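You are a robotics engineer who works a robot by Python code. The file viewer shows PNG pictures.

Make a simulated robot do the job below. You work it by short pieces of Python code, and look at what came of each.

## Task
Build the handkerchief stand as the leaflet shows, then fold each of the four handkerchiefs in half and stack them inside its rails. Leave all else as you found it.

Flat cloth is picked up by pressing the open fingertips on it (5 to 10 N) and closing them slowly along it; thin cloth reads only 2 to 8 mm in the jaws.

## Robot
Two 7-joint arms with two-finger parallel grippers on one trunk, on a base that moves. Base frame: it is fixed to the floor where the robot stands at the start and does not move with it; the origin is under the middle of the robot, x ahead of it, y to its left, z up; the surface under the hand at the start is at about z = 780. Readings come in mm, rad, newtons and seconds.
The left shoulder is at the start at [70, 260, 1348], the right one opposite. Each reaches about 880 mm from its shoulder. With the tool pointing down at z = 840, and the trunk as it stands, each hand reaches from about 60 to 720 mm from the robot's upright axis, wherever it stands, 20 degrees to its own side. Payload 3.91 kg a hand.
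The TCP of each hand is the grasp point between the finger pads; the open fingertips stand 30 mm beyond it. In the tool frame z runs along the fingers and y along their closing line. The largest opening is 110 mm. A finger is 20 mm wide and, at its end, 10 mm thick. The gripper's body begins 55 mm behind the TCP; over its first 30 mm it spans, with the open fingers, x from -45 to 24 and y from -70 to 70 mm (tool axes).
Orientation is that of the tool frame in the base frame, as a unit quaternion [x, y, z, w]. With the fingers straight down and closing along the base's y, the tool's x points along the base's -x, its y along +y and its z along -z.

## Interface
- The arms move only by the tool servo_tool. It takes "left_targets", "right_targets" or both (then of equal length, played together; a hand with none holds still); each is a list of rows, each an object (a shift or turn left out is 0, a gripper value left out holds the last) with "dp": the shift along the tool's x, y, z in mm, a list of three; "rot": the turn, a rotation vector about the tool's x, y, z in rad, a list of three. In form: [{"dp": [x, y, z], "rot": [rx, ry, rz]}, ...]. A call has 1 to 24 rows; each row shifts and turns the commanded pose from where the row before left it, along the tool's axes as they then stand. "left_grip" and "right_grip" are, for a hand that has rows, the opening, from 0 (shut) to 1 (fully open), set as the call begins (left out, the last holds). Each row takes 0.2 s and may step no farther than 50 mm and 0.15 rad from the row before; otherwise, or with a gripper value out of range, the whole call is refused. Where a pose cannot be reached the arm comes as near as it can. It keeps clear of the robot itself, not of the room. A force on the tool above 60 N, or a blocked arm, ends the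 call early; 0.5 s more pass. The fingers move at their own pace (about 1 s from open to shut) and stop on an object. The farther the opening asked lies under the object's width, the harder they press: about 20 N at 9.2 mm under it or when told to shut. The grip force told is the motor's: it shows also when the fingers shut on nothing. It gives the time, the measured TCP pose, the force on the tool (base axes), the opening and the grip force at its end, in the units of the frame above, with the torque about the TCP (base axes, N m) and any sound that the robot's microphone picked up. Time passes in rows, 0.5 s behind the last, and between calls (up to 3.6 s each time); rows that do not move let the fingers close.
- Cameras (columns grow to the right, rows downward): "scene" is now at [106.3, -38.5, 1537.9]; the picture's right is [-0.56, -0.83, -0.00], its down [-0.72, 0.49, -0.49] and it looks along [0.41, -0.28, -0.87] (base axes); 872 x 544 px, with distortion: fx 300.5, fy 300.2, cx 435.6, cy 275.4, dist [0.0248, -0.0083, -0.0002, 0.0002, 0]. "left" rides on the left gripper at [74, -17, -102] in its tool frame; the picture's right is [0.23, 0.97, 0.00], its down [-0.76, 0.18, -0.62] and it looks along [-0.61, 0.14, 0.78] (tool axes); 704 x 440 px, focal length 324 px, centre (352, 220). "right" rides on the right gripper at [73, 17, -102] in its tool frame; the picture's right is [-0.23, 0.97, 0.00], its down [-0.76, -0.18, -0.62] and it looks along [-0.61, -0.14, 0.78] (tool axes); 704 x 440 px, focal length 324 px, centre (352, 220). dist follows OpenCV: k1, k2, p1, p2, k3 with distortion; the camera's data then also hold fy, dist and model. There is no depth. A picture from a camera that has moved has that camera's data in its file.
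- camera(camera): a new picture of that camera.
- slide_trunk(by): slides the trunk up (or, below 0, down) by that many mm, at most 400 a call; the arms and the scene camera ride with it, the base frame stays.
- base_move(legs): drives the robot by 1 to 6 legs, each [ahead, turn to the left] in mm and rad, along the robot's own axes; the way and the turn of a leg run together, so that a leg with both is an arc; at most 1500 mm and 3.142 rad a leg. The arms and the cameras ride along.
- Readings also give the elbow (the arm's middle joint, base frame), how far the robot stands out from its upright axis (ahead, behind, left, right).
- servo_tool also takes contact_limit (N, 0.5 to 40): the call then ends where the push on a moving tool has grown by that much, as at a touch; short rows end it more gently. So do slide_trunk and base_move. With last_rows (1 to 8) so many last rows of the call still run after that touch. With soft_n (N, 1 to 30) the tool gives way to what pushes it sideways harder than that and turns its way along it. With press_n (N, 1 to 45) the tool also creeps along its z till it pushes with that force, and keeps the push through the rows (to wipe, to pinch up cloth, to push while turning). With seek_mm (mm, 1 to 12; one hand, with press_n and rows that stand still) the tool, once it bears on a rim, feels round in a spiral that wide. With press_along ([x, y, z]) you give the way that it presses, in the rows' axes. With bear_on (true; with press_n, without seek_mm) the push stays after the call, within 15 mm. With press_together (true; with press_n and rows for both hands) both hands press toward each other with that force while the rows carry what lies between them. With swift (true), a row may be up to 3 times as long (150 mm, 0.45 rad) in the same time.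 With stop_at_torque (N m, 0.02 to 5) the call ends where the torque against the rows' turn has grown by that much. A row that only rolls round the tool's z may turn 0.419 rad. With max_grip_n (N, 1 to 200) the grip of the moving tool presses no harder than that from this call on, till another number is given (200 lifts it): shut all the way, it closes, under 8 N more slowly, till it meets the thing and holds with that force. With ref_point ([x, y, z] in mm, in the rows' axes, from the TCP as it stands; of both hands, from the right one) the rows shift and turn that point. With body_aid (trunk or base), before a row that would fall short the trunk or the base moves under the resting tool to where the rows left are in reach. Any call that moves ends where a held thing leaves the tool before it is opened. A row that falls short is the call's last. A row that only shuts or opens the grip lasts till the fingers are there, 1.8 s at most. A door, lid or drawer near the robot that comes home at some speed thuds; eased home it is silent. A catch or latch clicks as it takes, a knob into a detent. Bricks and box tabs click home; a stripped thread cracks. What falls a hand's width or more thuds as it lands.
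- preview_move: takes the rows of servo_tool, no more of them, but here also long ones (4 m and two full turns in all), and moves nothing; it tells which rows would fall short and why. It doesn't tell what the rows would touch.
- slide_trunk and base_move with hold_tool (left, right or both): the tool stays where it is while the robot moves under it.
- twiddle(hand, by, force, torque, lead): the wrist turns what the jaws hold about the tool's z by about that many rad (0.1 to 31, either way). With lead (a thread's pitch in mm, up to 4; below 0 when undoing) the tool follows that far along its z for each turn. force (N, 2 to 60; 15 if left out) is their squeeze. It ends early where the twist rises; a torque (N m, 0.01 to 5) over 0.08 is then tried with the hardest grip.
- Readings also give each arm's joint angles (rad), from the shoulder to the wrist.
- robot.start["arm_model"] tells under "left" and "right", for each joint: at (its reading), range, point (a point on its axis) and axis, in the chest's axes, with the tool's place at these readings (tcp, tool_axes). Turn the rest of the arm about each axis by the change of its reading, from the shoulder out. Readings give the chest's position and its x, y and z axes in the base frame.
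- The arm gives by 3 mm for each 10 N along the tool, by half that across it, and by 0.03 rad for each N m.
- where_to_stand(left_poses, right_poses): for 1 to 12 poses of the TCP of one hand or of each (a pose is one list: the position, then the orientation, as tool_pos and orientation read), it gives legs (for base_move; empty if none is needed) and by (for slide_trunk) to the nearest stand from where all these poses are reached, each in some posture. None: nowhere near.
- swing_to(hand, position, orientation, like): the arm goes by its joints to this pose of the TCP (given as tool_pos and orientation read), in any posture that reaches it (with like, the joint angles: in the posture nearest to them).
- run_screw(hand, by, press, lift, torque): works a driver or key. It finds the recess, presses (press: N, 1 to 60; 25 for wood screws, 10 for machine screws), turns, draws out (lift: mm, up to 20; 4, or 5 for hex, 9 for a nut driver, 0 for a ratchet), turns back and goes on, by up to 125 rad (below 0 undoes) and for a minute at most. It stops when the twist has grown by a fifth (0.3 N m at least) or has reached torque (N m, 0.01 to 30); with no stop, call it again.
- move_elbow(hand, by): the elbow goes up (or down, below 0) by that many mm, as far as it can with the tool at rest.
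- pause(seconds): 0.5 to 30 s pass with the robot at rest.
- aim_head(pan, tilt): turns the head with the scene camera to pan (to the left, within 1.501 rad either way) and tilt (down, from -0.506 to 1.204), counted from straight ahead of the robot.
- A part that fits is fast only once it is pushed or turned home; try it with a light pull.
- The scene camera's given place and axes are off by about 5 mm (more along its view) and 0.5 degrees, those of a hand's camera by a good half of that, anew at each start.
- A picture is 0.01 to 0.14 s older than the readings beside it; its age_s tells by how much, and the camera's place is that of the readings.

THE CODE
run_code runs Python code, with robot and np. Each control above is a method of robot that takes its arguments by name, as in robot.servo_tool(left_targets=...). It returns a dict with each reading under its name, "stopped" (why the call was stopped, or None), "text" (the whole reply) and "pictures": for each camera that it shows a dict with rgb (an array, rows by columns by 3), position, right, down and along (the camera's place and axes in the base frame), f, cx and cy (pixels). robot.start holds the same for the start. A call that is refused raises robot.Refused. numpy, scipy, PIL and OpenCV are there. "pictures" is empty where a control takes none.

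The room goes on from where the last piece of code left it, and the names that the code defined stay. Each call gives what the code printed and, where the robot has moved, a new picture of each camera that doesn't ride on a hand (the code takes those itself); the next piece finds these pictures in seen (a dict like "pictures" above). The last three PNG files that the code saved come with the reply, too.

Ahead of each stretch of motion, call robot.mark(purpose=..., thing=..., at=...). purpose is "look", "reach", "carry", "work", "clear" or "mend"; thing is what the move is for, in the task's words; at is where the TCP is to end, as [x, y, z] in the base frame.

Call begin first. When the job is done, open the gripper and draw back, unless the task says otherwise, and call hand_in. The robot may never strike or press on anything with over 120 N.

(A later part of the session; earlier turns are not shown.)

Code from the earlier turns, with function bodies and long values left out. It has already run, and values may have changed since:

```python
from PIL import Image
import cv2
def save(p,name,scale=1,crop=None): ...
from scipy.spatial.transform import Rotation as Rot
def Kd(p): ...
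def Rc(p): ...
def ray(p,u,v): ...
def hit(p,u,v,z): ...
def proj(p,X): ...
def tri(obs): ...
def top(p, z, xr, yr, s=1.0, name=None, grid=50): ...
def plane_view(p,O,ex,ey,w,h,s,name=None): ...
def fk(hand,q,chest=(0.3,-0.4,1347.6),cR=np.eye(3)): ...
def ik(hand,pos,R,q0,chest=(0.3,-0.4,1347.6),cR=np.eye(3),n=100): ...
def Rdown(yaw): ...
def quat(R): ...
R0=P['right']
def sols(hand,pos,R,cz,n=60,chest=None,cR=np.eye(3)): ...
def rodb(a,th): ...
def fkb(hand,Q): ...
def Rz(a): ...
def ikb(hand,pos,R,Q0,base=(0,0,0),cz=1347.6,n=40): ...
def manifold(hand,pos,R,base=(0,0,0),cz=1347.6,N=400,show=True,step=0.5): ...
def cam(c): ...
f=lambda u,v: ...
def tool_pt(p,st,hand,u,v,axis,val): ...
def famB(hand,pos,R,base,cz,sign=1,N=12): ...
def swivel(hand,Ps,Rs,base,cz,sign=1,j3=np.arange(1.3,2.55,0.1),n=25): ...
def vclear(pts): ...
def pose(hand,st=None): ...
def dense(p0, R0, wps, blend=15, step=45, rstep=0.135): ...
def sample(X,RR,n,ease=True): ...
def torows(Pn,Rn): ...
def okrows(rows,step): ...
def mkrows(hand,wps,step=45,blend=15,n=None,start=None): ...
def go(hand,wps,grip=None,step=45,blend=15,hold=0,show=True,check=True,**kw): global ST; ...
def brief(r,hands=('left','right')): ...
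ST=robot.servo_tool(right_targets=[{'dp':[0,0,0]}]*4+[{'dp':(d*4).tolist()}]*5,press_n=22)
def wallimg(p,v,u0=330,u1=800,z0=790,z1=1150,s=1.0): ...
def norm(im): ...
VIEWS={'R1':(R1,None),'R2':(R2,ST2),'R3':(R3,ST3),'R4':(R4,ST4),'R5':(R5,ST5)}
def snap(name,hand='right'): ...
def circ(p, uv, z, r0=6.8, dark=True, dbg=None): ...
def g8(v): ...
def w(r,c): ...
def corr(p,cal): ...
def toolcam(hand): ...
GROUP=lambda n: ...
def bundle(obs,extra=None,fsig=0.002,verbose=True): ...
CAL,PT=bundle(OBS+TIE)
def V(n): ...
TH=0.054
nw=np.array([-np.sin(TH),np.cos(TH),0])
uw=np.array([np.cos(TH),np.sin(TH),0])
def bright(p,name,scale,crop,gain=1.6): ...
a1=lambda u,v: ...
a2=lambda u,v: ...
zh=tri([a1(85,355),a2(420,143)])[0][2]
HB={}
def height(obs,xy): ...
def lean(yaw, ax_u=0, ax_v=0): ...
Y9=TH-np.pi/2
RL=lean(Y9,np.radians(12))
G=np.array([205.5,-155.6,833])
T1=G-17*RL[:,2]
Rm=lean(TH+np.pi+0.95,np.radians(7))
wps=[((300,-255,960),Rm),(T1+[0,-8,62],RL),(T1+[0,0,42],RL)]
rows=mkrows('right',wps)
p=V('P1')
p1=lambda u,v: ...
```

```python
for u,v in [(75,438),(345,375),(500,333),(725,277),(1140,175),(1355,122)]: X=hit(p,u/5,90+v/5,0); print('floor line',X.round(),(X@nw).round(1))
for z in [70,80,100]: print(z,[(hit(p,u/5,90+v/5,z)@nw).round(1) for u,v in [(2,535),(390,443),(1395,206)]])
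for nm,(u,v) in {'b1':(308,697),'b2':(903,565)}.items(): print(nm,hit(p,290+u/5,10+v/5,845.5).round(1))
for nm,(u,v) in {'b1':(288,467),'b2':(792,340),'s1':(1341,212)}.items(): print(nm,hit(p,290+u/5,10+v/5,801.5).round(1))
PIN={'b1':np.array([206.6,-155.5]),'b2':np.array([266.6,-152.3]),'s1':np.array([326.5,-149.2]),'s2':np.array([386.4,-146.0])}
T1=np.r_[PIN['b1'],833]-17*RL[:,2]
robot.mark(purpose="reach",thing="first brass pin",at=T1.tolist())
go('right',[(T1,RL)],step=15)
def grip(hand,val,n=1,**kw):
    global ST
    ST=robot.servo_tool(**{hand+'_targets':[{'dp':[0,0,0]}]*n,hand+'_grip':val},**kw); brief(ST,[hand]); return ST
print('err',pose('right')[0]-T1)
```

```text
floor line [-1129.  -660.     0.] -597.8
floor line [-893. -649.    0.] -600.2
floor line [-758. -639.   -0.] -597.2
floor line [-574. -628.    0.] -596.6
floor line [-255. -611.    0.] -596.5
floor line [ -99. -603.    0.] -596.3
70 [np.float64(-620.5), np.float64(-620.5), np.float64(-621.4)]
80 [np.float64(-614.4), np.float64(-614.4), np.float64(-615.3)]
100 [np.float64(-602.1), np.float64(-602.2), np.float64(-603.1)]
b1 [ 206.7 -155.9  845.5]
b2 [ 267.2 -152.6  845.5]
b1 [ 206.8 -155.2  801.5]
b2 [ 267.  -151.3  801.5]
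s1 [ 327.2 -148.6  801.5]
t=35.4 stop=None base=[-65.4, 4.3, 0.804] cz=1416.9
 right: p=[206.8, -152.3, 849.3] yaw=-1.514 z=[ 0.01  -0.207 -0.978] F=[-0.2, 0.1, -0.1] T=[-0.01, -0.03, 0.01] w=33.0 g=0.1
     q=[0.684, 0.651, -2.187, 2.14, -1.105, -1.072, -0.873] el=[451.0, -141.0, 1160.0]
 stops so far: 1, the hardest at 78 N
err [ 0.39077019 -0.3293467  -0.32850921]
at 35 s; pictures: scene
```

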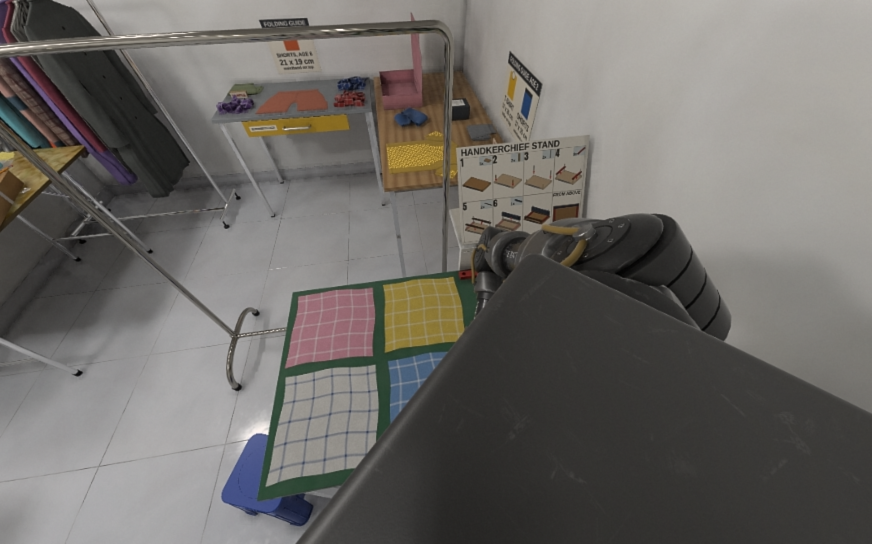

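```python
grip('right',0.0)
GP=pose('right'); p=snap('G1')
robot.mark(purpose="carry",thing="first brass pin to the front right hole",at=[460.5,-522.5,850])
go('right',[(GP[0]+[0,0,30],RL)],step=10,contact_limit=15)
p2=snap('G1b')
Image.fromarray(np.hstack([p['rgb'][:300,200:500],p2['rgb'][:300,200:500]])).resize((1500,750),Image.LANCZOS).save('a.png')
```

```text
t=36.1 stop=None base=[-65.4, 4.3, 0.804] cz=1416.9
 right: p=[206.8, -152.3, 849.2] yaw=-1.514 z=[ 0.01  -0.207 -0.978] F=[0.1, 0.3, 0.2] T=[0.01, 0.0, 0.01] w=10.9 g=20.1
     q=[0.684, 0.649, -2.187, 2.14, -1.107, -1.07, -0.871] el=[451.0, -140.0, 1160.0]
 left_mean force: [0.08, 0.0, -0.42]
 right_mean force: [-0.17, 0.06, 0.39]
 stops so far: 1, the hardest at 78 N
t=37.7 stop=None base=[-65.4, 4.3, 0.804] cz=1416.8
 right: p=[206.3, -152.0, 880.1] yaw=-1.514 z=[ 0.011 -0.205 -0.979] F=[-0.2, 0.0, -0.2] T=[0.0, -0.03, 0.0] w=10.9 g=20.1
     q=[0.754, 0.567, -2.267, 2.26, -1.309, -1.075, -0.539] el=[451.0, -104.0, 1162.0]
 stops so far: 1, the hardest at 78 N
at 38 s; pictures: scene, a.png
```

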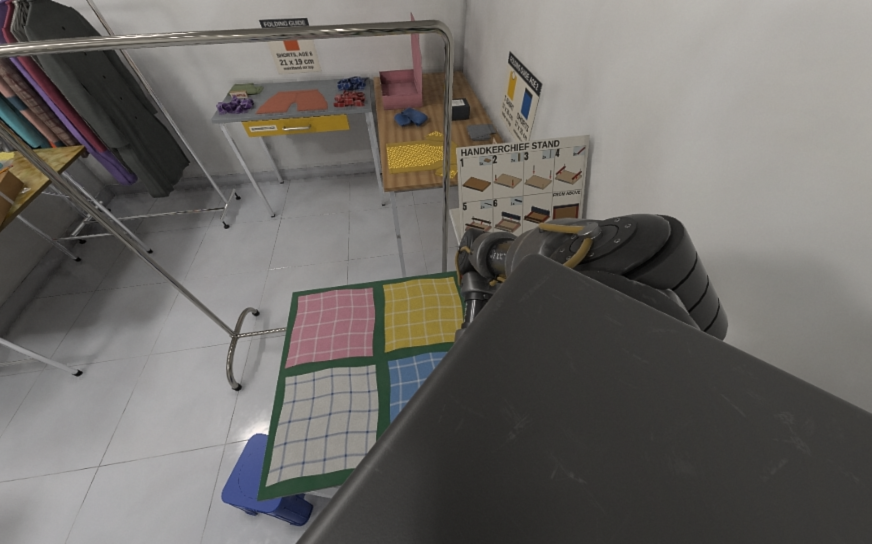

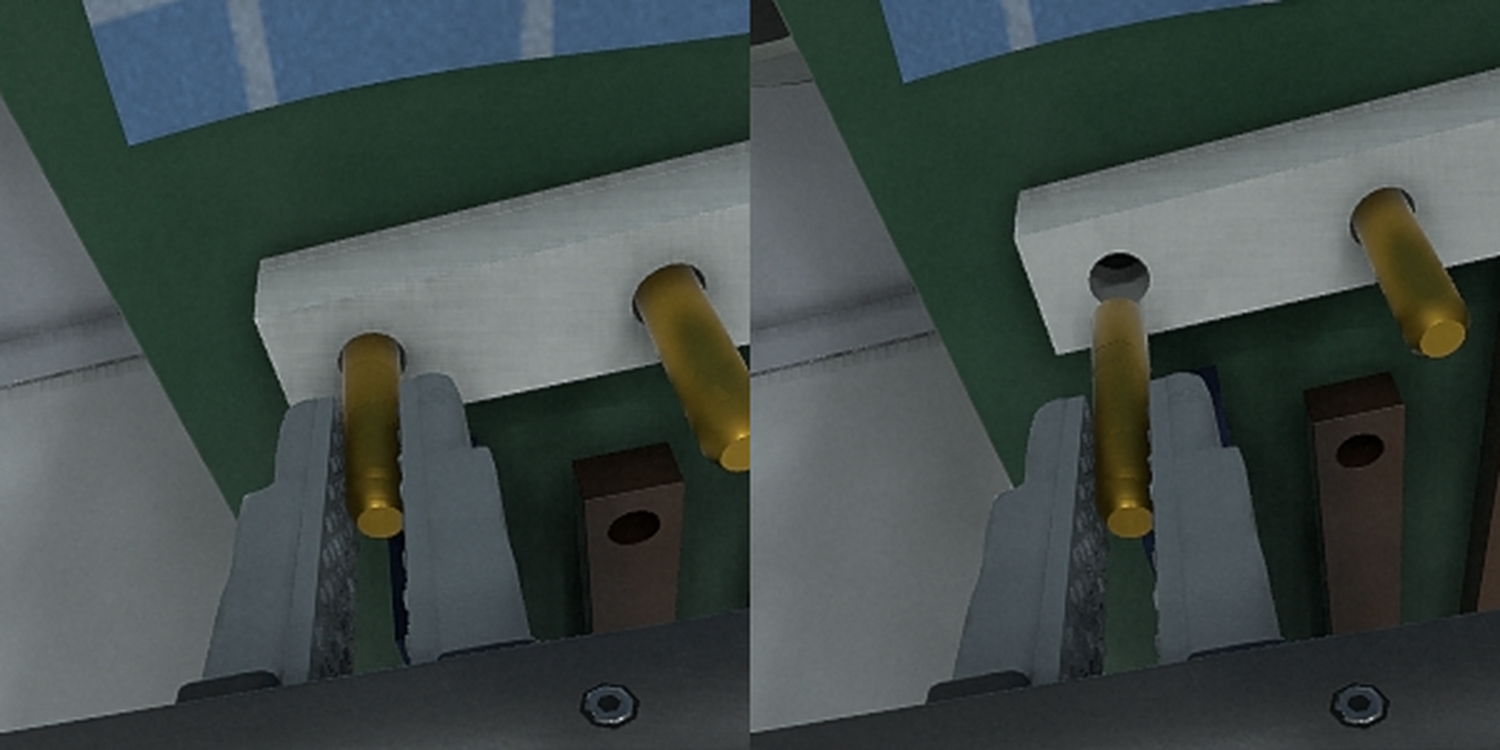

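```python
q,rad,rms,c=circ(V('G1b'),(200+(1120-750)/2.5,280/2.5),801.5,r0=6.8); print('holder hole',c,rad,rms)
OFF=np.r_[PIN['b1']-GP[0][:2],0]; print(OFF)
HOLE={k:PT[k].copy() for k in ['FL','FR','BL','BR']}
tgt=np.r_[HOLE['FR'][:2]-OFF[:2],GP[0][2]+21+14]
go('right',[((250,-205,905),RL),((340,-350,920),RL),(tgt+[-8,14,22],RL),(tgt,RL)],step=42,hold=1)
p=snap('H1'); save(p,'r.png',2)
```

```text
holder hole [ 206.99674581 -155.73388584  801.5       ] 6.93412472341769 0.697036232358809
[-0.2 -3.2  0. ]
t=40.9 stop=None base=[-65.4, 4.3, 0.804] cz=1416.1
 right: p=[459.1, -524.9, 885.4] yaw=-1.524 z=[ 0.008 -0.214 -0.977] F=[-0.4, 0.5, -0.7] T=[-0.07, -0.04, 0.01] w=10.9 g=19.6
     q=[0.284, 1.52, -2.059, 1.381, 0.049, -0.01, -2.342] el=[442.0, -392.0, 1368.0]
 stops so far: 1, the hardest at 78 N
at 41 s; pictures: scene, r.png
```

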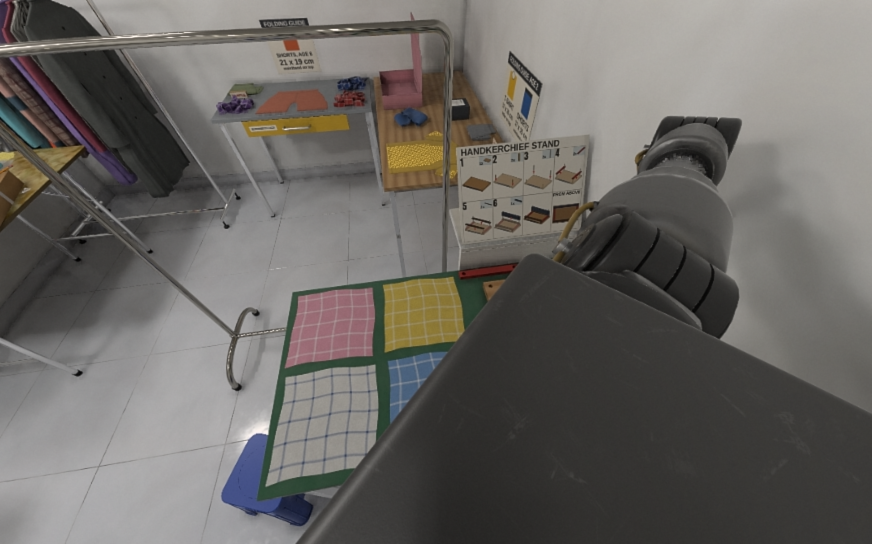

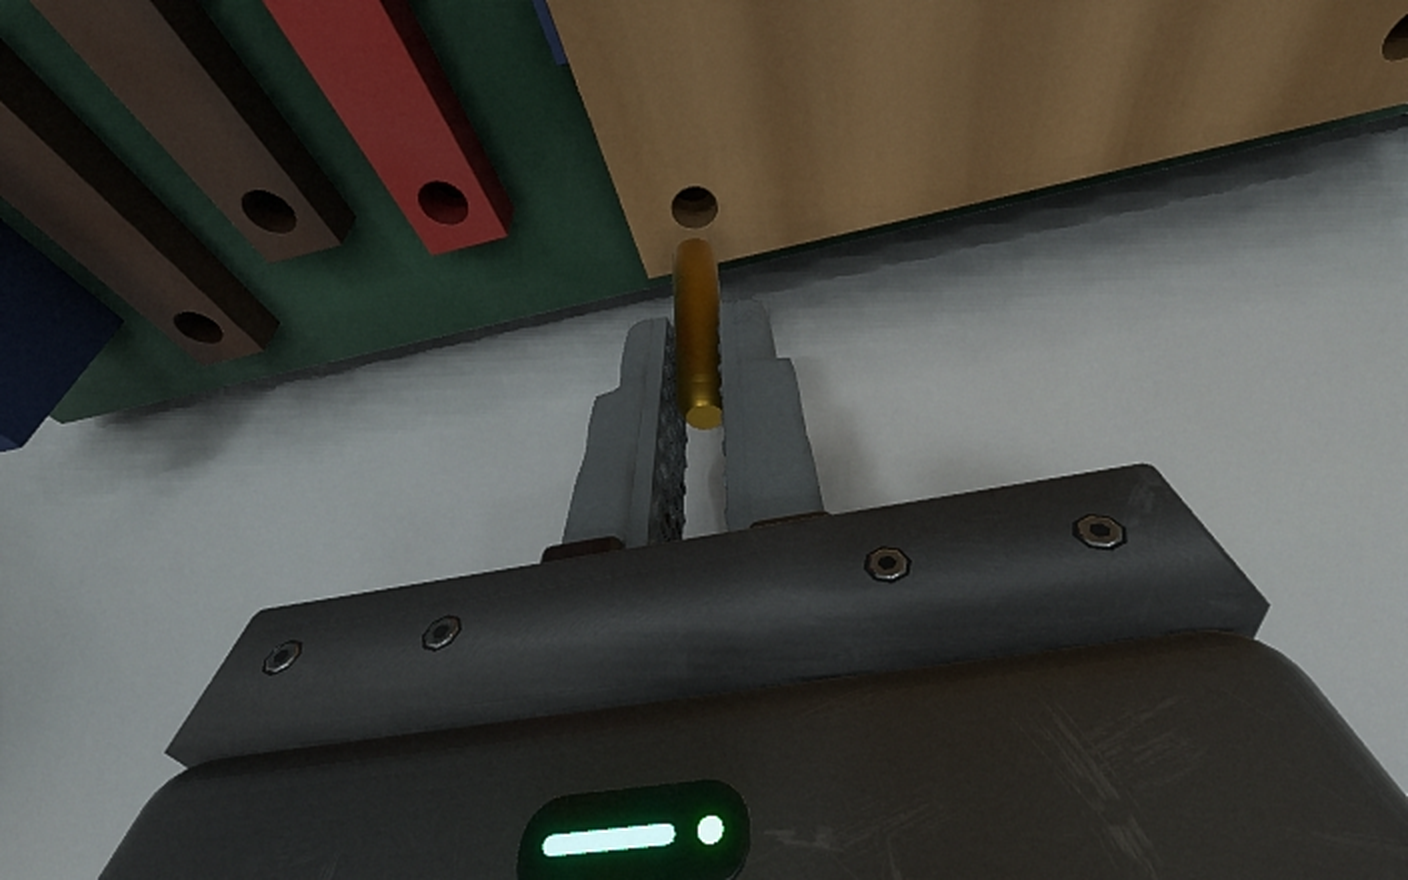

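```python
r=robot.camera(camera='right'); print(r.keys()); print(r['text'])
p=corr(r['pictures']['right'],CAL); print(p['position'],V('H1')['position'])
q,rad,rms,c=circ(V('H1'),(695/2,206/2),804.1,r0=6.5); print(c,rad,rms)
for nm,uv in {'r1R':(443,202),'b1R':(269,210),'b2R':(198,327)}.items(): print(nm,circ(V('H1'),(uv[0]/2,uv[1]/2),796)[1:])
print(tgt)
```

```text
dict_keys(['stopped', 'text', 'taken', 'pictures'])
taken
[ 472.7589726  -425.0817367   975.04174919] [ 472.7589726  -425.0817367   975.04174919]
[ 460.30035775 -525.85304747  804.1       ] 6.636365096548913 0.08157882425965406
r1R (np.float64(6.962145775906134), np.float64(0.06946747957618729), array([ 387.51214834, -513.7314384 ,  796.        ]))
b1R (np.float64(6.955571302846695), np.float64(0.09664982491940395), array([ 337.05056765, -505.80604505,  796.        ]))
b2R (np.float64(6.958358911272501), np.float64(0.13984624255224812), array([ 285.13516587, -539.24581633,  796.        ]))
[ 460.76652589 -522.82542225  884.2       ]
at 41 s; pictures: none, as the robot has not moved
```

```python
T=np.array([460.2,-522.6,0])
go('right',[(T+[0,0,873],RL)],step=6,hold=1)
print('err',pose('right')[0]-T)
go('right',[(T+[0,0,846],RL)],step=4,contact_limit=12)
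p=snap('H2'); bright(p,'a.png',4,(220,40,480,260),1.3)
```

```text
t=41.9 stop=None base=[-65.4, 4.3, 0.804] cz=1416.1
 right: p=[460.4, -522.8, 872.6] yaw=-1.515 z=[ 0.01  -0.204 -0.979] F=[-0.1, 0.2, -0.5] T=[-0.01, 0.0, 0.01] w=10.9 g=20.2
     q=[0.269, 1.484, -2.063, 1.342, 0.072, -0.002, -2.33] el=[443.0, -389.0, 1355.0]
 stops so far: 1, the hardest at 78 N
err [  0.2  -0.2 872.6]
t=44.2 stop=stopped in row 8 (right hand): the force on the tool changed by as much as was asked; the commanded pose now lies on the row's line, as far along as the tool got base=[-65.4, 4.3, 0.804] cz=1417.1
 right: p=[461.0, -523.3, 852.9] yaw=-1.518 z=[ 0.018 -0.206 -0.978] F=[-0.3, 1.2, 2.0] T=[-0.08, -0.04, 0.01] w=10.9 g=20.1
     q=[0.307, 1.412, -2.162, 1.265, 0.126, 0.003, -2.271] el=[444.0, -380.0, 1331.0]
 stops so far: 1, the hardest at 78 N
at 44 s; pictures: scene, a.png
```

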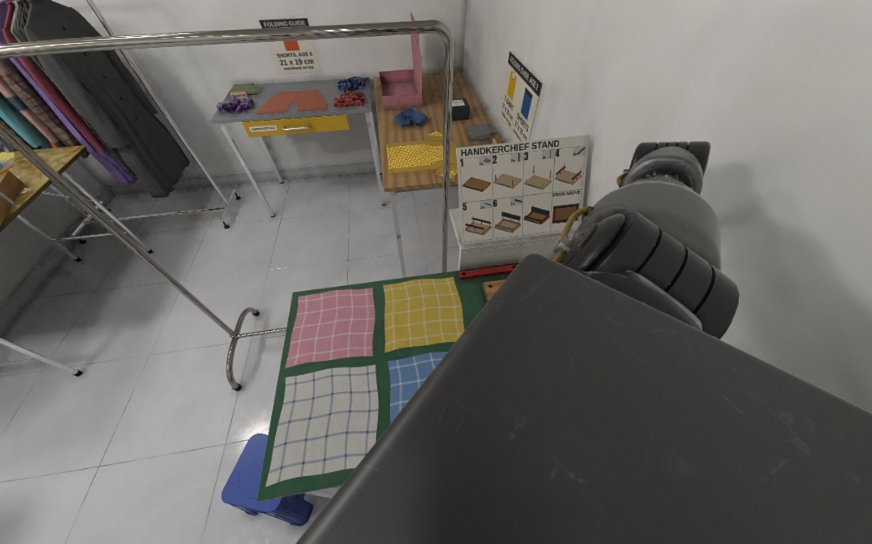

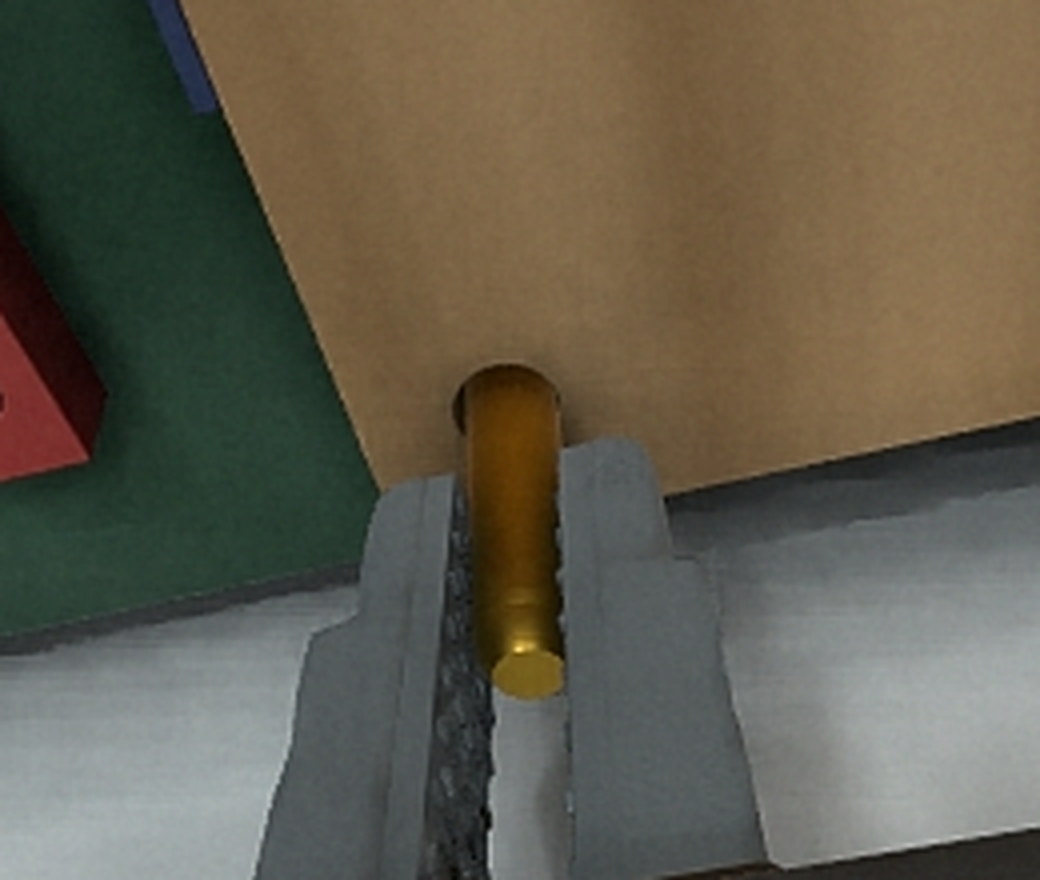

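```python
robot.mark(purpose="work",thing="first brass pin, pressed home",at=[460.5,-523,851])
def press(hand,n,rows=5,**kw):
    global ST
    p_,R_=pose(hand)
    ST=robot.servo_tool(**{hand+'_targets':[{'dp':[0,0,0]}]*rows},press_n=n,press_along=(R_.T@[0,0,-1]).tolist(),**kw); brief(ST,[hand]); return ST
press('right',20)
p=snap('H3'); bright(p,'a.png',4,(220,40,480,260),1.3)
```

```text
t=45.5 stop=None base=[-65.4, 4.3, 0.804] cz=1417.4
 right: p=[460.6, -523.3, 852.6] yaw=-1.518 z=[ 0.023 -0.21  -0.977] F=[0.7, 2.5, 20.3] T=[0.04, -0.07, 0.01] w=10.9 g=19.8
     q=[0.3, 1.405, -2.162, 1.255, 0.129, 0.002, -2.265] el=[444.0, -379.0, 1328.0]
 left_mean force: [0.19, -0.13, -0.06]
 right_mean force: [1.0, 2.26, 15.67]
 stops so far: 1, the hardest at 78 N
at 46 s; pictures: scene, a.png
```

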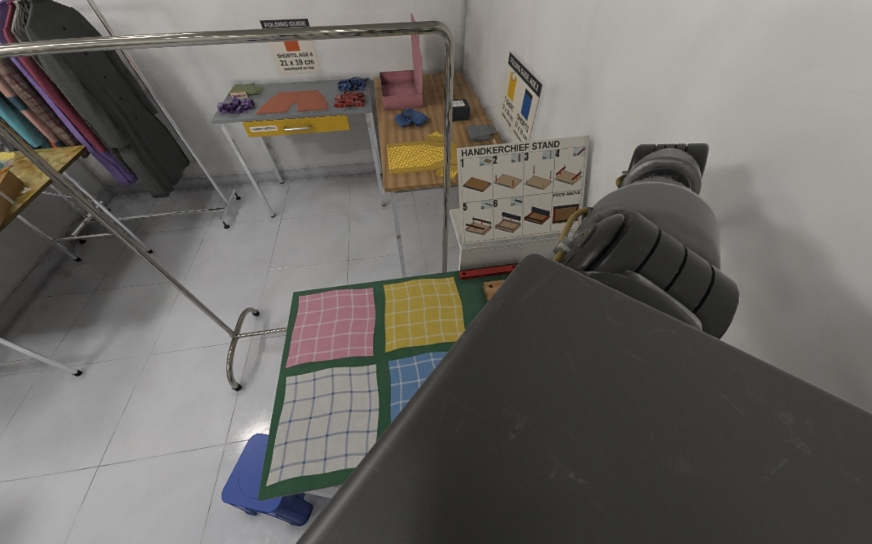

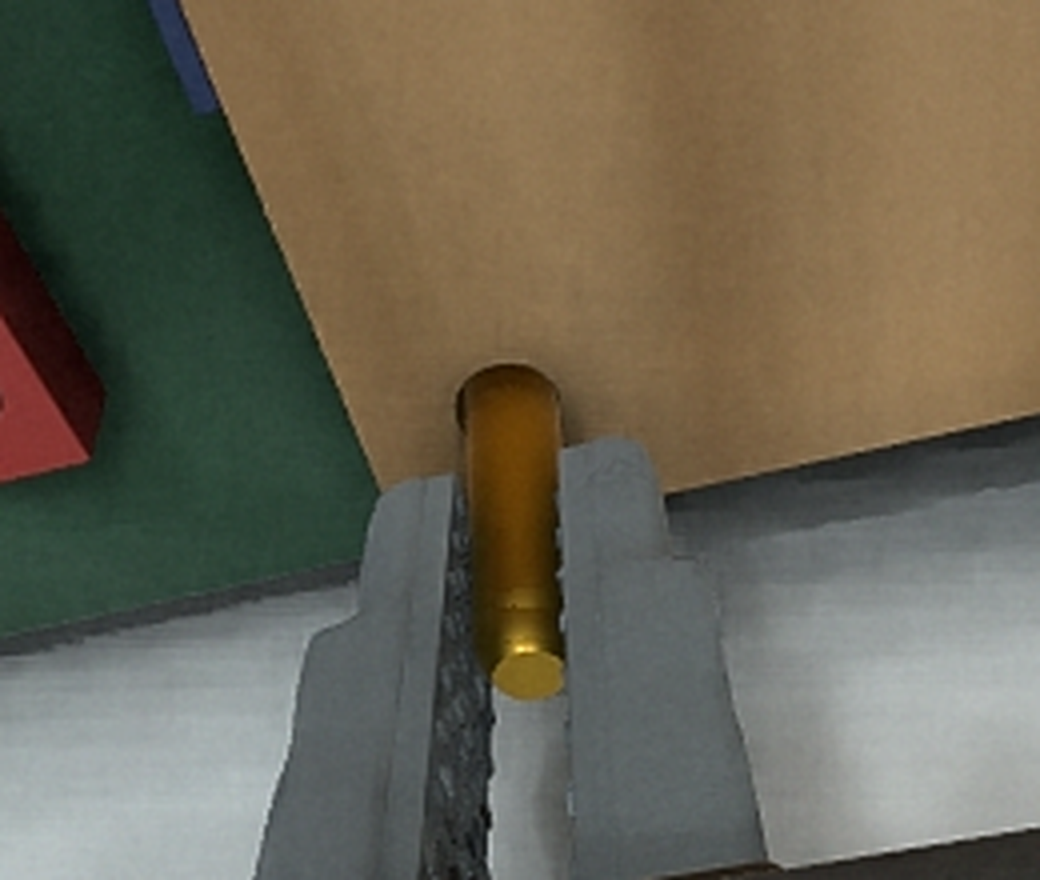

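```python
p0=pose('right')[0]
go('right',[(p0+[0,0,3.5],RL)],step=1,contact_limit=5)
```

```text
t=46.4 stop=stopped in row 2 (right hand): the force on the tool changed by as much as was asked; the commanded pose now lies on the row's line, as far along as the tool got base=[-65.4, 4.3, 0.804] cz=1417.1
 right: p=[460.9, -523.8, 852.7] yaw=-1.517 z=[ 0.014 -0.205 -0.979] F=[-0.6, 0.6, 2.8] T=[0.01, -0.05, 0.02] w=10.9 g=20.3
     q=[0.304, 1.414, -2.157, 1.265, 0.12, 0.007, -2.274] el=[444.0, -380.0, 1331.0]
 stops so far: 1, the hardest at 78 N
at 46 s; pictures: scene
```

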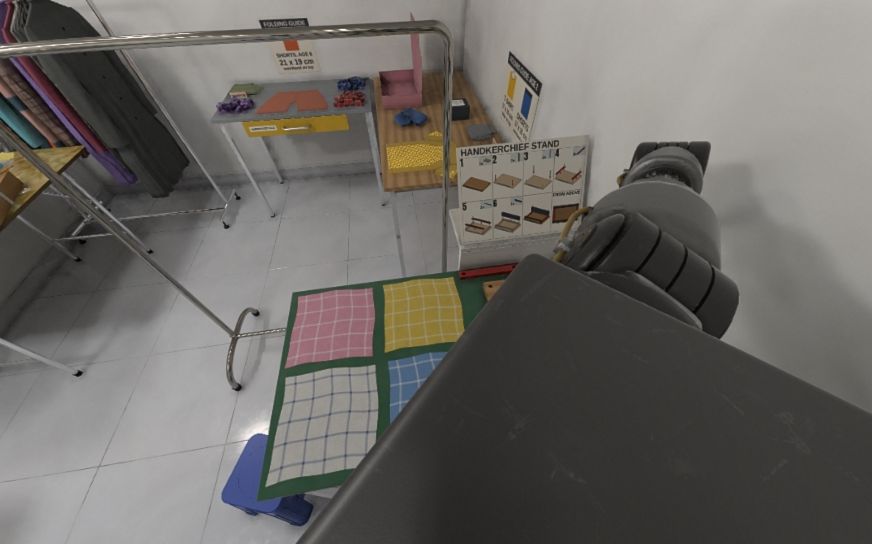

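```python
p0=pose('right')[0]
go('right',[(p0+[0,0,3.5],RL)],step=1.2,contact_limit=8,hold=1)
p=snap('H4'); bright(p,'a.png',4,(220,40,480,260),1.3)
```

```text
t=47.4 stop=None base=[-65.4, 4.3, 0.804] cz=1417.2
 right: p=[460.3, -522.5, 854.6] yaw=-1.515 z=[ 0.009 -0.208 -0.978] F=[-0.3, -0.3, -0.6] T=[-0.03, -0.02, 0.02] w=10.9 g=20.1
     q=[0.312, 1.421, -2.154, 1.278, 0.105, 0.005, -2.281] el=[444.0, -380.0, 1334.0]
 stops so far: 1, the hardest at 78 N
at 47 s; pictures: scene, a.png
```

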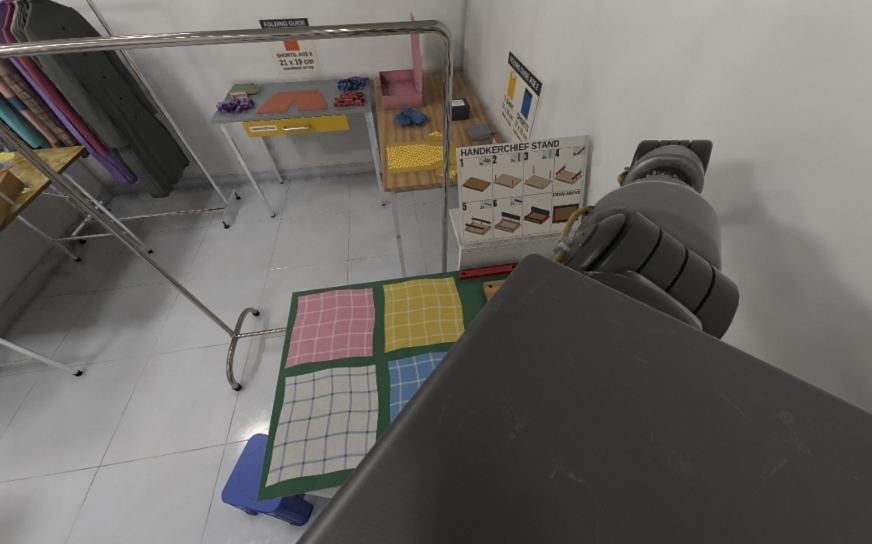

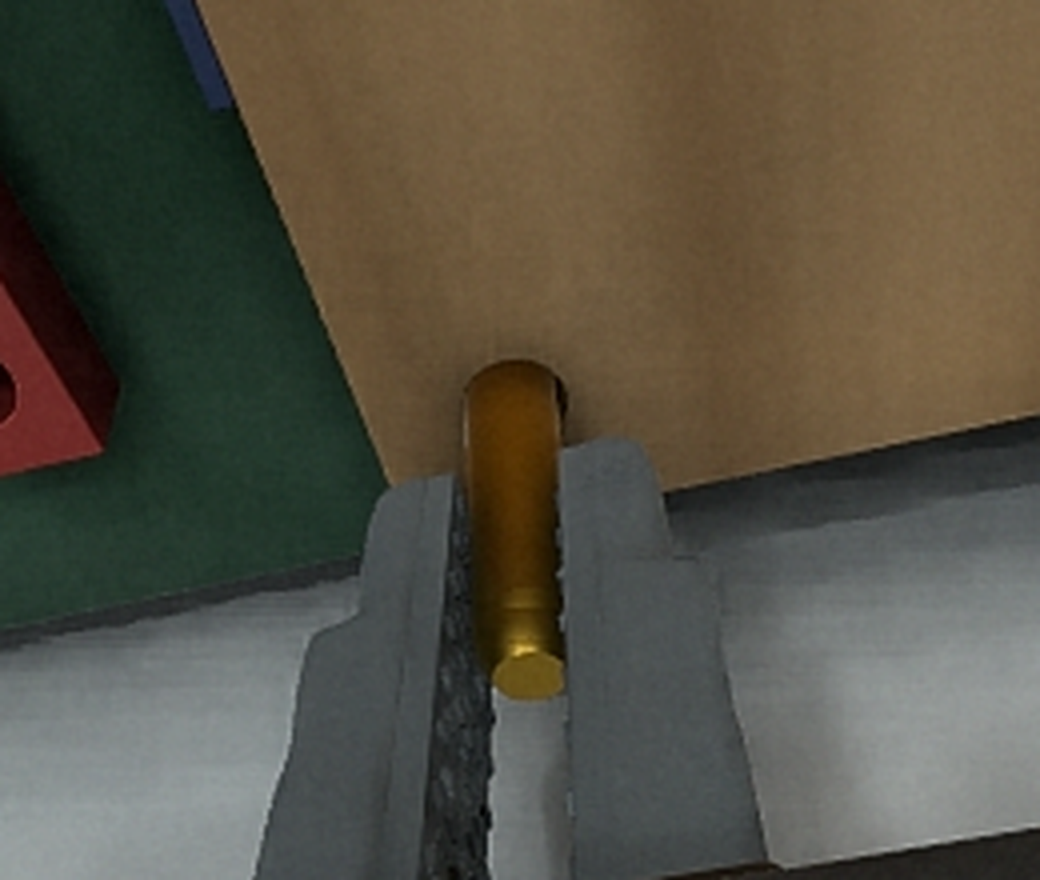

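```python
p=V('H1'); st=VIEWS['H1'][1]; tp=np.array(st['right_tool_pos']); ax=tp[:2]+[0.1,-3.7]
im=np.clip(p['rgb'].astype(float)*2.2,0,255).astype(np.uint8); S=12; x0,y0_=320,80
big=cv2.resize(im[y0_:y0_+70,x0:x0+56],None,fx=S,fy=S,interpolation=cv2.INTER_CUBIC)
an=np.linspace(0,2*np.pi,60)
def drawc(big,p,c,r,col,x0,y0_,S):
    q=proj(p,np.c_[c[0]+r*np.cos(an),c[1]+r*np.sin(an),np.full(60,c[2])]); q=((q-[x0,y0_])*S).astype(np.int32)
    for a in q[::2]: cv2.circle(big,tuple(a.tolist()),1,col,-1)
b2=big.copy()
for z,col in [(804.1,(0,255,0)),(786,(0,255,255)),(782,(255,0,255))]: drawc(b2,p,[460.3,-525.85,z],6.55,col,x0,y0_,S)
for dz,col in [(66,(0,255,255)),(70,(255,0,255)),(62,(0,255,0))]: drawc(b2,p,[ax[0],ax[1],tp[2]-dz],4,col,x0,y0_,S)
Image.fromarray(np.hstack([big,b2])).save('a.png')
bright(p,'b.png',8,(180,70,280,135),3)
```

```text
at 47 s; pictures: a.png, b.png
```

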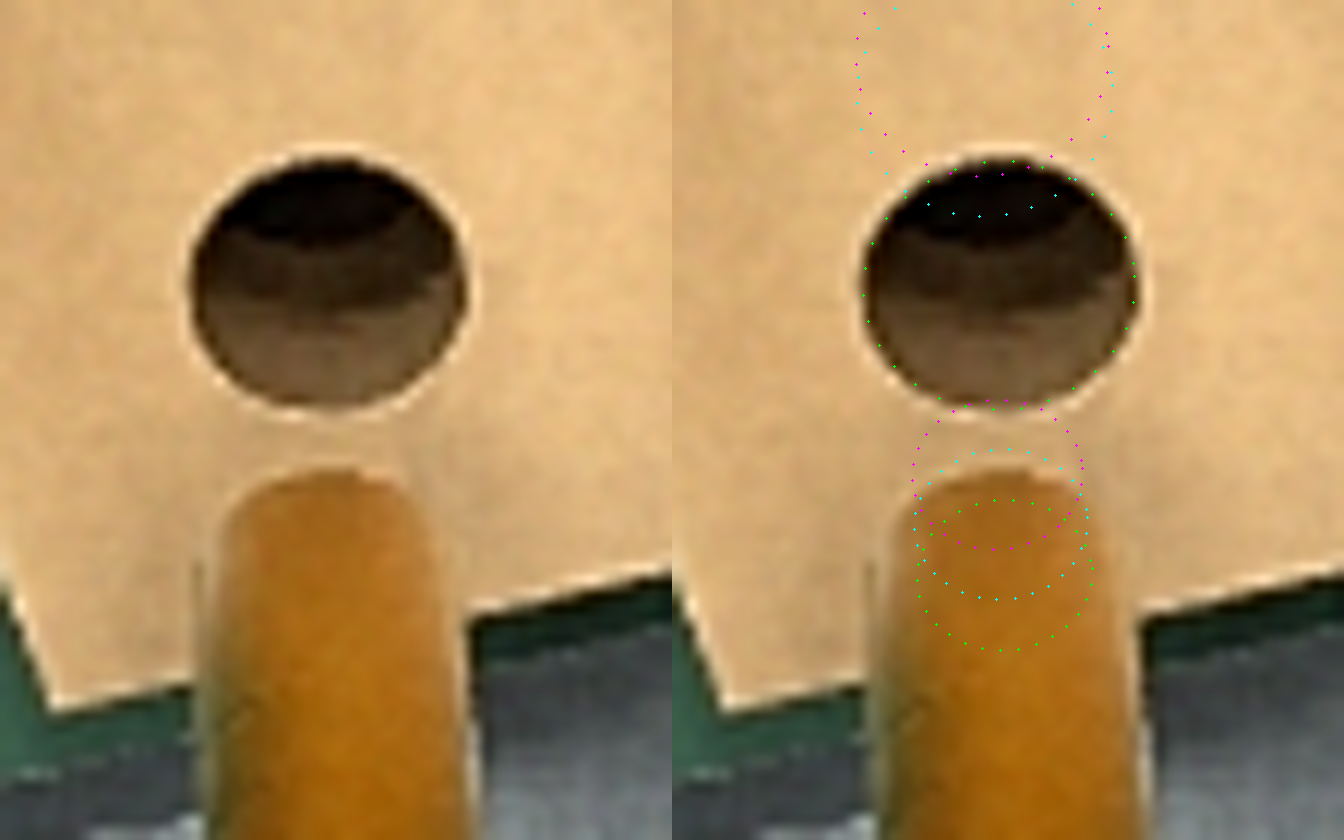

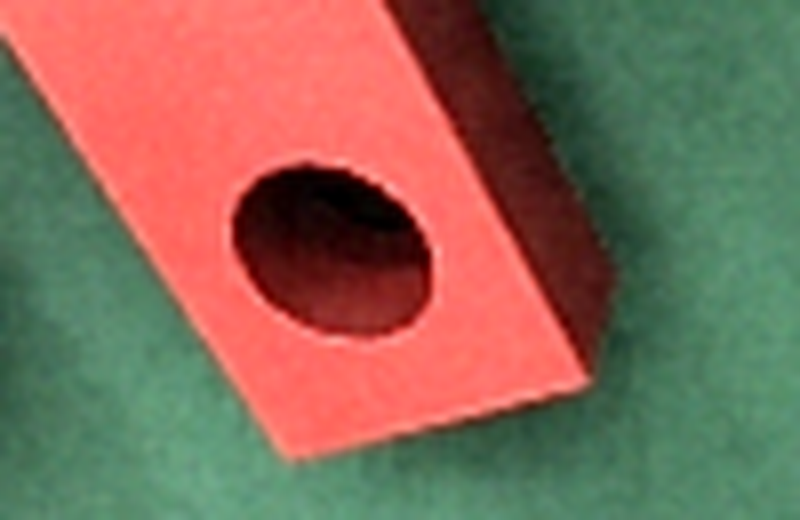

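```python
go('right',[((460.4,-522.8,851.5),RL)],step=2,contact_limit=10)
robot.mark(purpose="clear",thing="first brass pin",at=[460,-518,900])
grip('right',0.3)
RB=Rdown(TH-np.radians(140))
T2=np.r_[PIN['b2'],852]
robot.mark(purpose="reach",thing="second brass pin",at=T2.tolist())
go('right',[((460.4,-521,905),RL),((330,-290,925),lean(TH-np.radians(125),0.06)),(T2+[0,-12,62],RB),(T2+[0,0,38],RB)],blend=10,hold=1)
p=snap('P2'); save(p,'r.png',2)
```

```text
t=48.1 stop=None base=[-65.4, 4.3, 0.804] cz=1417.3
 right: p=[460.7, -522.6, 852.7] yaw=-1.514 z=[ 0.009 -0.208 -0.978] F=[0.1, 0.3, -0.4] T=[-0.03, 0.03, 0.0] w=10.9 g=20.4
     q=[0.309, 1.414, -2.154, 1.267, 0.108, 0.01, -2.278] el=[444.0, -380.0, 1331.1]
 stops so far: 1, the hardest at 78 N
t=48.8 stop=None base=[-65.4, 4.3, 0.804] cz=1417.2
 right: p=[460.9, -522.8, 851.5] yaw=-1.514 z=[ 0.009 -0.208 -0.978] F=[0.2, 0.5, 0.3] T=[-0.06, 0.04, 0.0] w=33.0 g=0.0
     q=[0.307, 1.41, -2.154, 1.264, 0.11, 0.01, -2.276] el=[444.0, -379.0, 1330.0]
 left_mean force: [0.09, -0.2, -0.35]
 right_mean force: [0.1, 0.38, 0.79]
 stops so far: 1, the hardest at 78 N
t=52.0 stop=None base=[-65.4, 4.3, 0.804] cz=1416.5
 right: p=[266.8, -151.6, 889.7] yaw=-2.392 z=[ 0.003 -0.001 -1.   ] F=[-0.4, 0.4, 0.3] T=[-0.05, -0.04, 0.0] w=33.0 g=0.1
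     q=[0.583, 1.138, -2.002, 2.276, -0.372, -1.042, -1.014] el=[473.0, -295.0, 1256.0]
 stops so far: 1, the hardest at 78 N
at 52 s; pictures: scene, r.png
```

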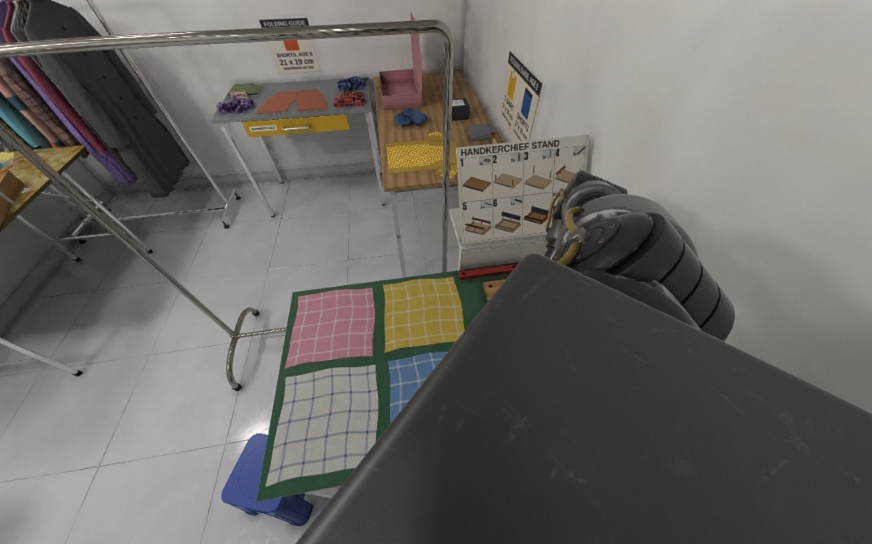

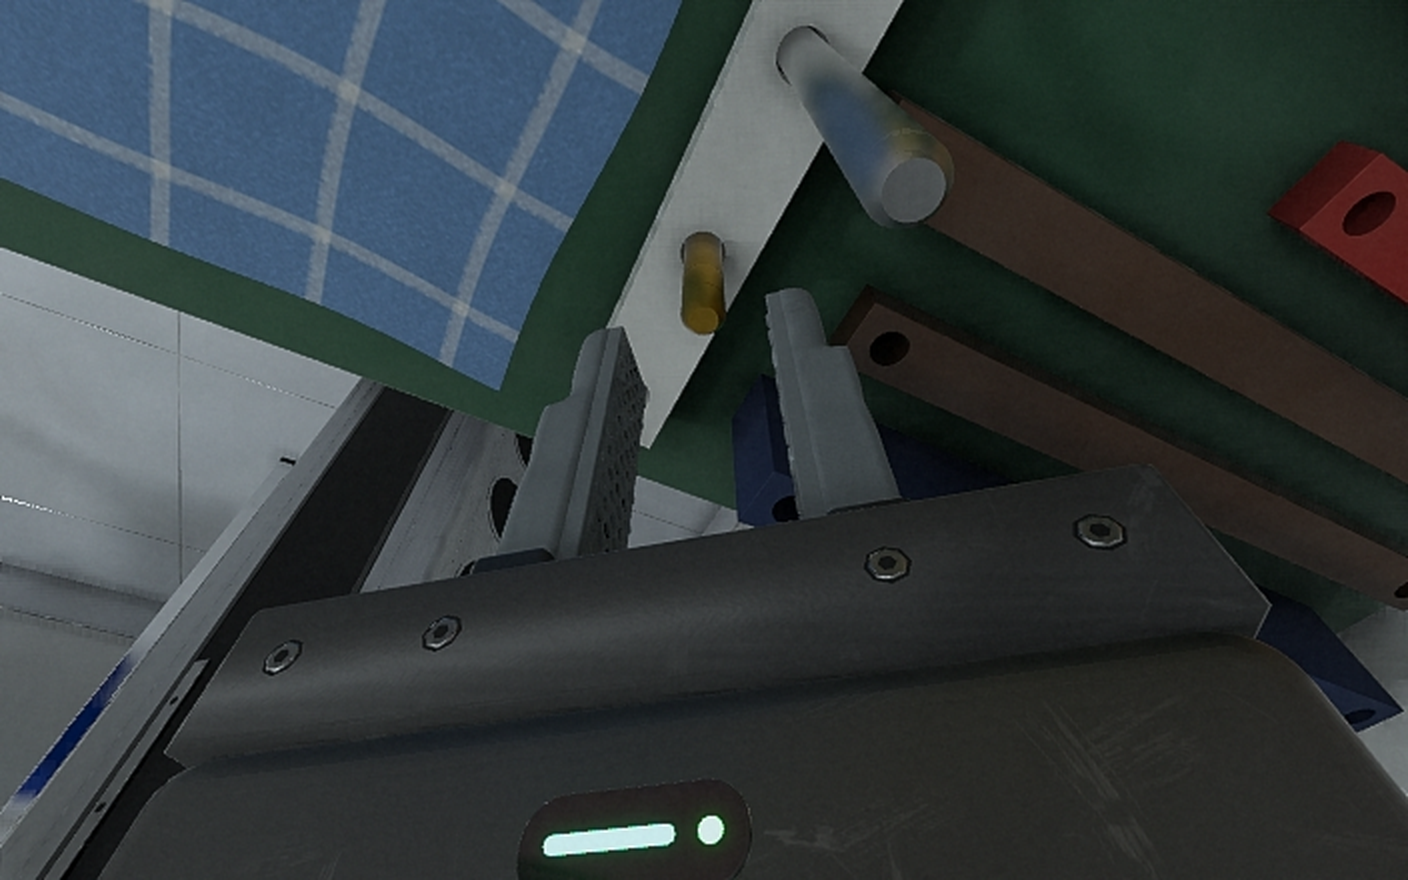

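```python
p=V('P2'); print('b2 top',hit(p,704/2,320/2,845.3).round(1),'s1 top',tri([(p,913/2,190/2),(V('P1'),706,194)])[0].round(1),height((p,913/2,190/2),np.r_[PIN['s1'],0]).round(1))
go('right',[(T2,RB)],step=14,contact_limit=8)
if not ST['stopped']:
    grip('right',0.0); GP=pose('right'); snap('G2')
    robot.mark(purpose="carry",thing="second brass pin to the front left hole",at=[444,-216.5,855])
    go('right',[(GP[0]+[0,0,26],RB)],step=10,contact_limit=15); snap('G2b')
    OFF=PIN['b2']-GP[0][:2]; print(OFF)
    tgt=np.r_[HOLE['FL'][:2]-OFF,GP[0][2]+3.5+16+10]
    go('right',[((285,-205,900),RB),((400,-232,900),RB),(tgt+[0,0,8],RB),(tgt,RB)],step=36,blend=10,hold=1)
    p=snap('H5'); save(p,'r.png',2)
```

```text
b2 top [ 265.9 -152.6  845.3] s1 top [ 326.  -149.5  911.6] [ 326.1 -149.1  913. ]
t=53.9 stop=None base=[-65.4, 4.3, 0.804] cz=1416.5
 right: p=[266.2, -151.9, 851.8] yaw=-2.390 z=[ 0.003 -0.001 -1.   ] F=[0.1, 0.2, 0.3] T=[-0.03, 0.02, 0.0] w=33.0 g=0.1
     q=[0.515, 1.086, -1.988, 2.149, -0.253, -0.988, -1.114] el=[464.0, -289.0, 1235.0]
 stops so far: 1, the hardest at 78 N
t=54.7 stop=None base=[-65.4, 4.3, 0.804] cz=1416.5
 right: p=[266.1, -152.7, 851.8] yaw=-2.390 z=[ 0.003 -0.001 -1.   ] F=[-0.3, 0.5, 0.3] T=[-0.04, -0.01, 0.0] w=10.9 g=20.0
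     q=[0.513, 1.087, -1.988, 2.147, -0.246, -0.988, -1.119] el=[464.0, -290.0, 1235.0]
 left_mean force: [-0.05, -0.08, -0.14]
 right_mean force: [-0.03, 0.36, 0.19]
 stops so far: 1, the hardest at 78 N
t=56.1 stop=None base=[-65.4, 4.3, 0.804] cz=1416.5
 right: p=[267.3, -153.1, 877.9] yaw=-2.392 z=[-0.004  0.    -1.   ] F=[0.2, 0.1, -0.6] T=[-0.03, 0.03, -0.01] w=10.9 g=19.5
     q=[0.548, 1.133, -1.981, 2.234, -0.33, -1.011, -1.059] el=[470.0, -297.0, 1251.0]
 stops so far: 1, the hardest at 78 N
[0.5 0.4]
t=58.1 stop=None base=[-65.4, 4.3, 0.804] cz=1416.5
 right: p=[443.6, -215.5, 881.2] yaw=-2.382 z=[ 0.001 -0.004 -1.   ] F=[0.2, 0.1, -0.3] T=[-0.03, 0.03, 0.01] w=10.9 g=19.9
     q=[0.667, 1.415, -1.817, 1.916, -0.473, -0.438, -1.272] el=[471.0, -351.0, 1342.0]
 stops so far: 1, the hardest at 78 N
at 58 s; pictures: scene, r.png
```

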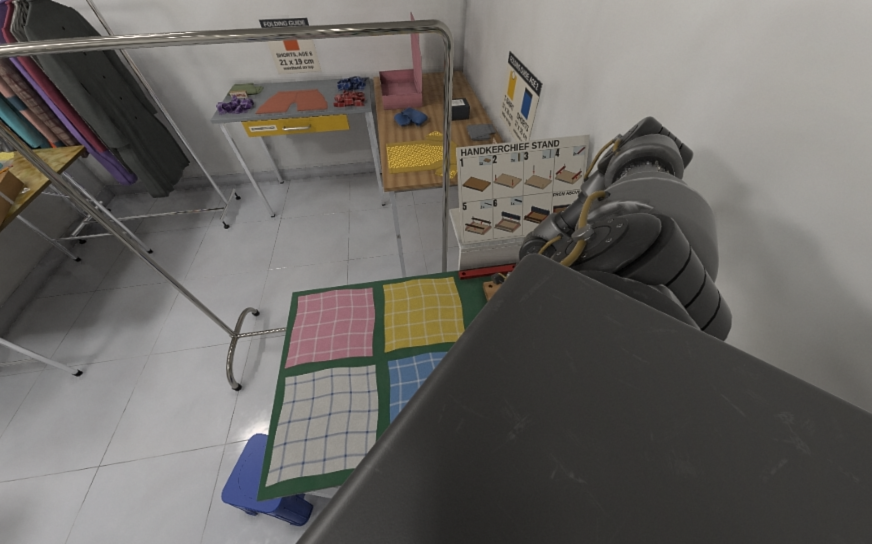

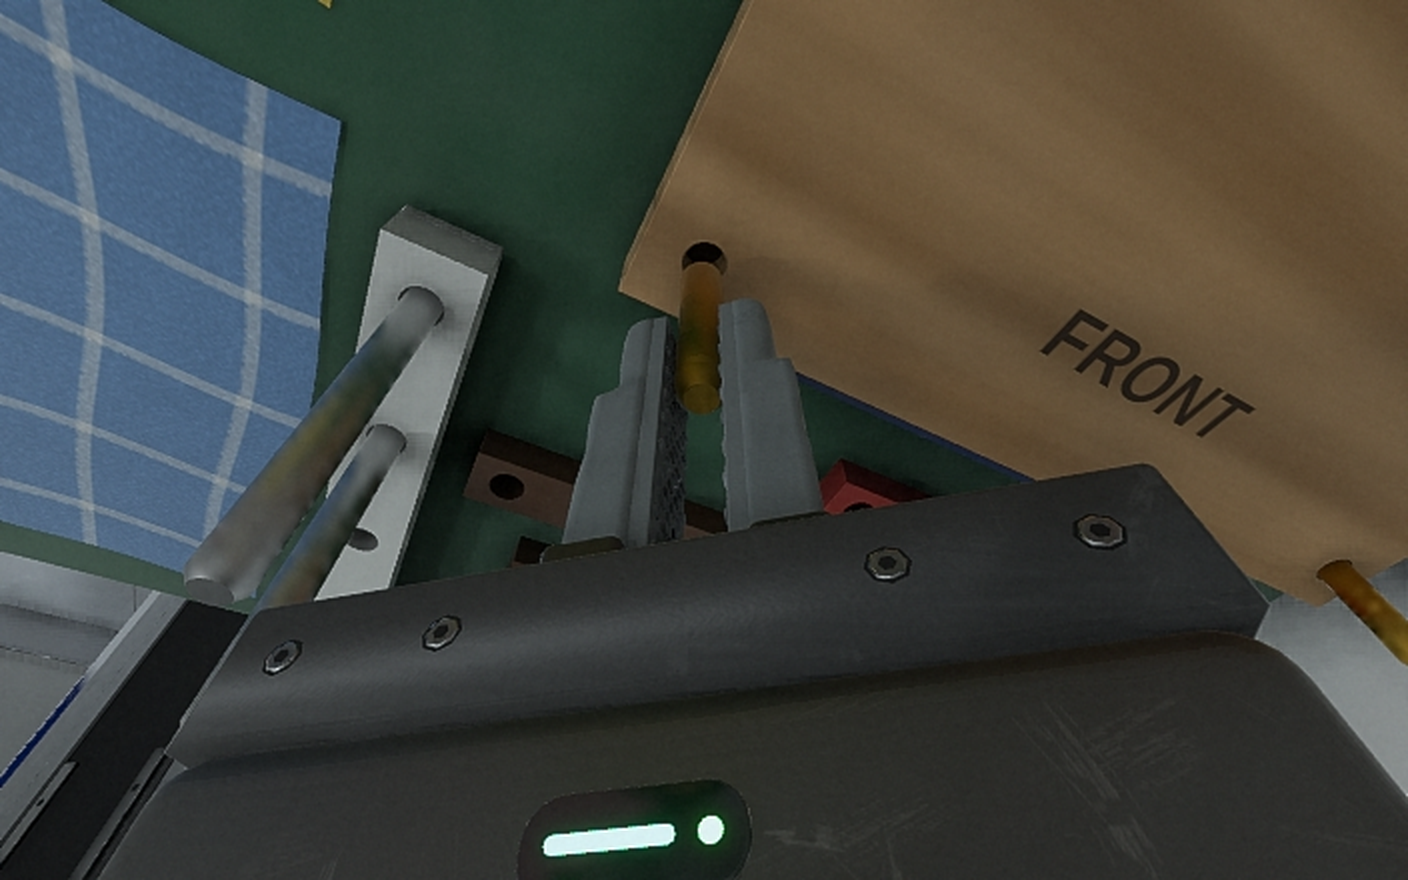

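```python
p=V('H5'); print([hit(p,u/2,v/2,804.1).round(1) for u,v in [(704,260)]])
T=np.array([444.1,-216.6,0])
go('right',[(T+[0,0,875],RB),(T+[0,0,849],RB)],step=4,blend=0,contact_limit=14)
p=snap('H6'); bright(p,'a.png',4,(220,40,480,260),1.3)
```

```text
[array([ 445.1, -215.5,  804.1])]
t=60.9 stop=stopped in row 10 (right hand): the force on the tool changed by as much as was asked; the commanded pose now lies on the row's line, as far along as the tool got base=[-65.4, 4.3, 0.804] cz=1417.7
 right: p=[443.9, -216.6, 854.8] yaw=-2.392 z=[ 0.009  0.004 -1.   ] F=[0.0, 0.1, 2.5] T=[-0.09, -0.02, 0.01] w=10.7 g=19.6
     q=[0.665, 1.353, -1.89, 1.833, -0.377, -0.419, -1.285] el=[475.0, -339.0, 1325.0]
 stops so far: 1, the hardest at 78 N
at 61 s; pictures: scene, a.png
```

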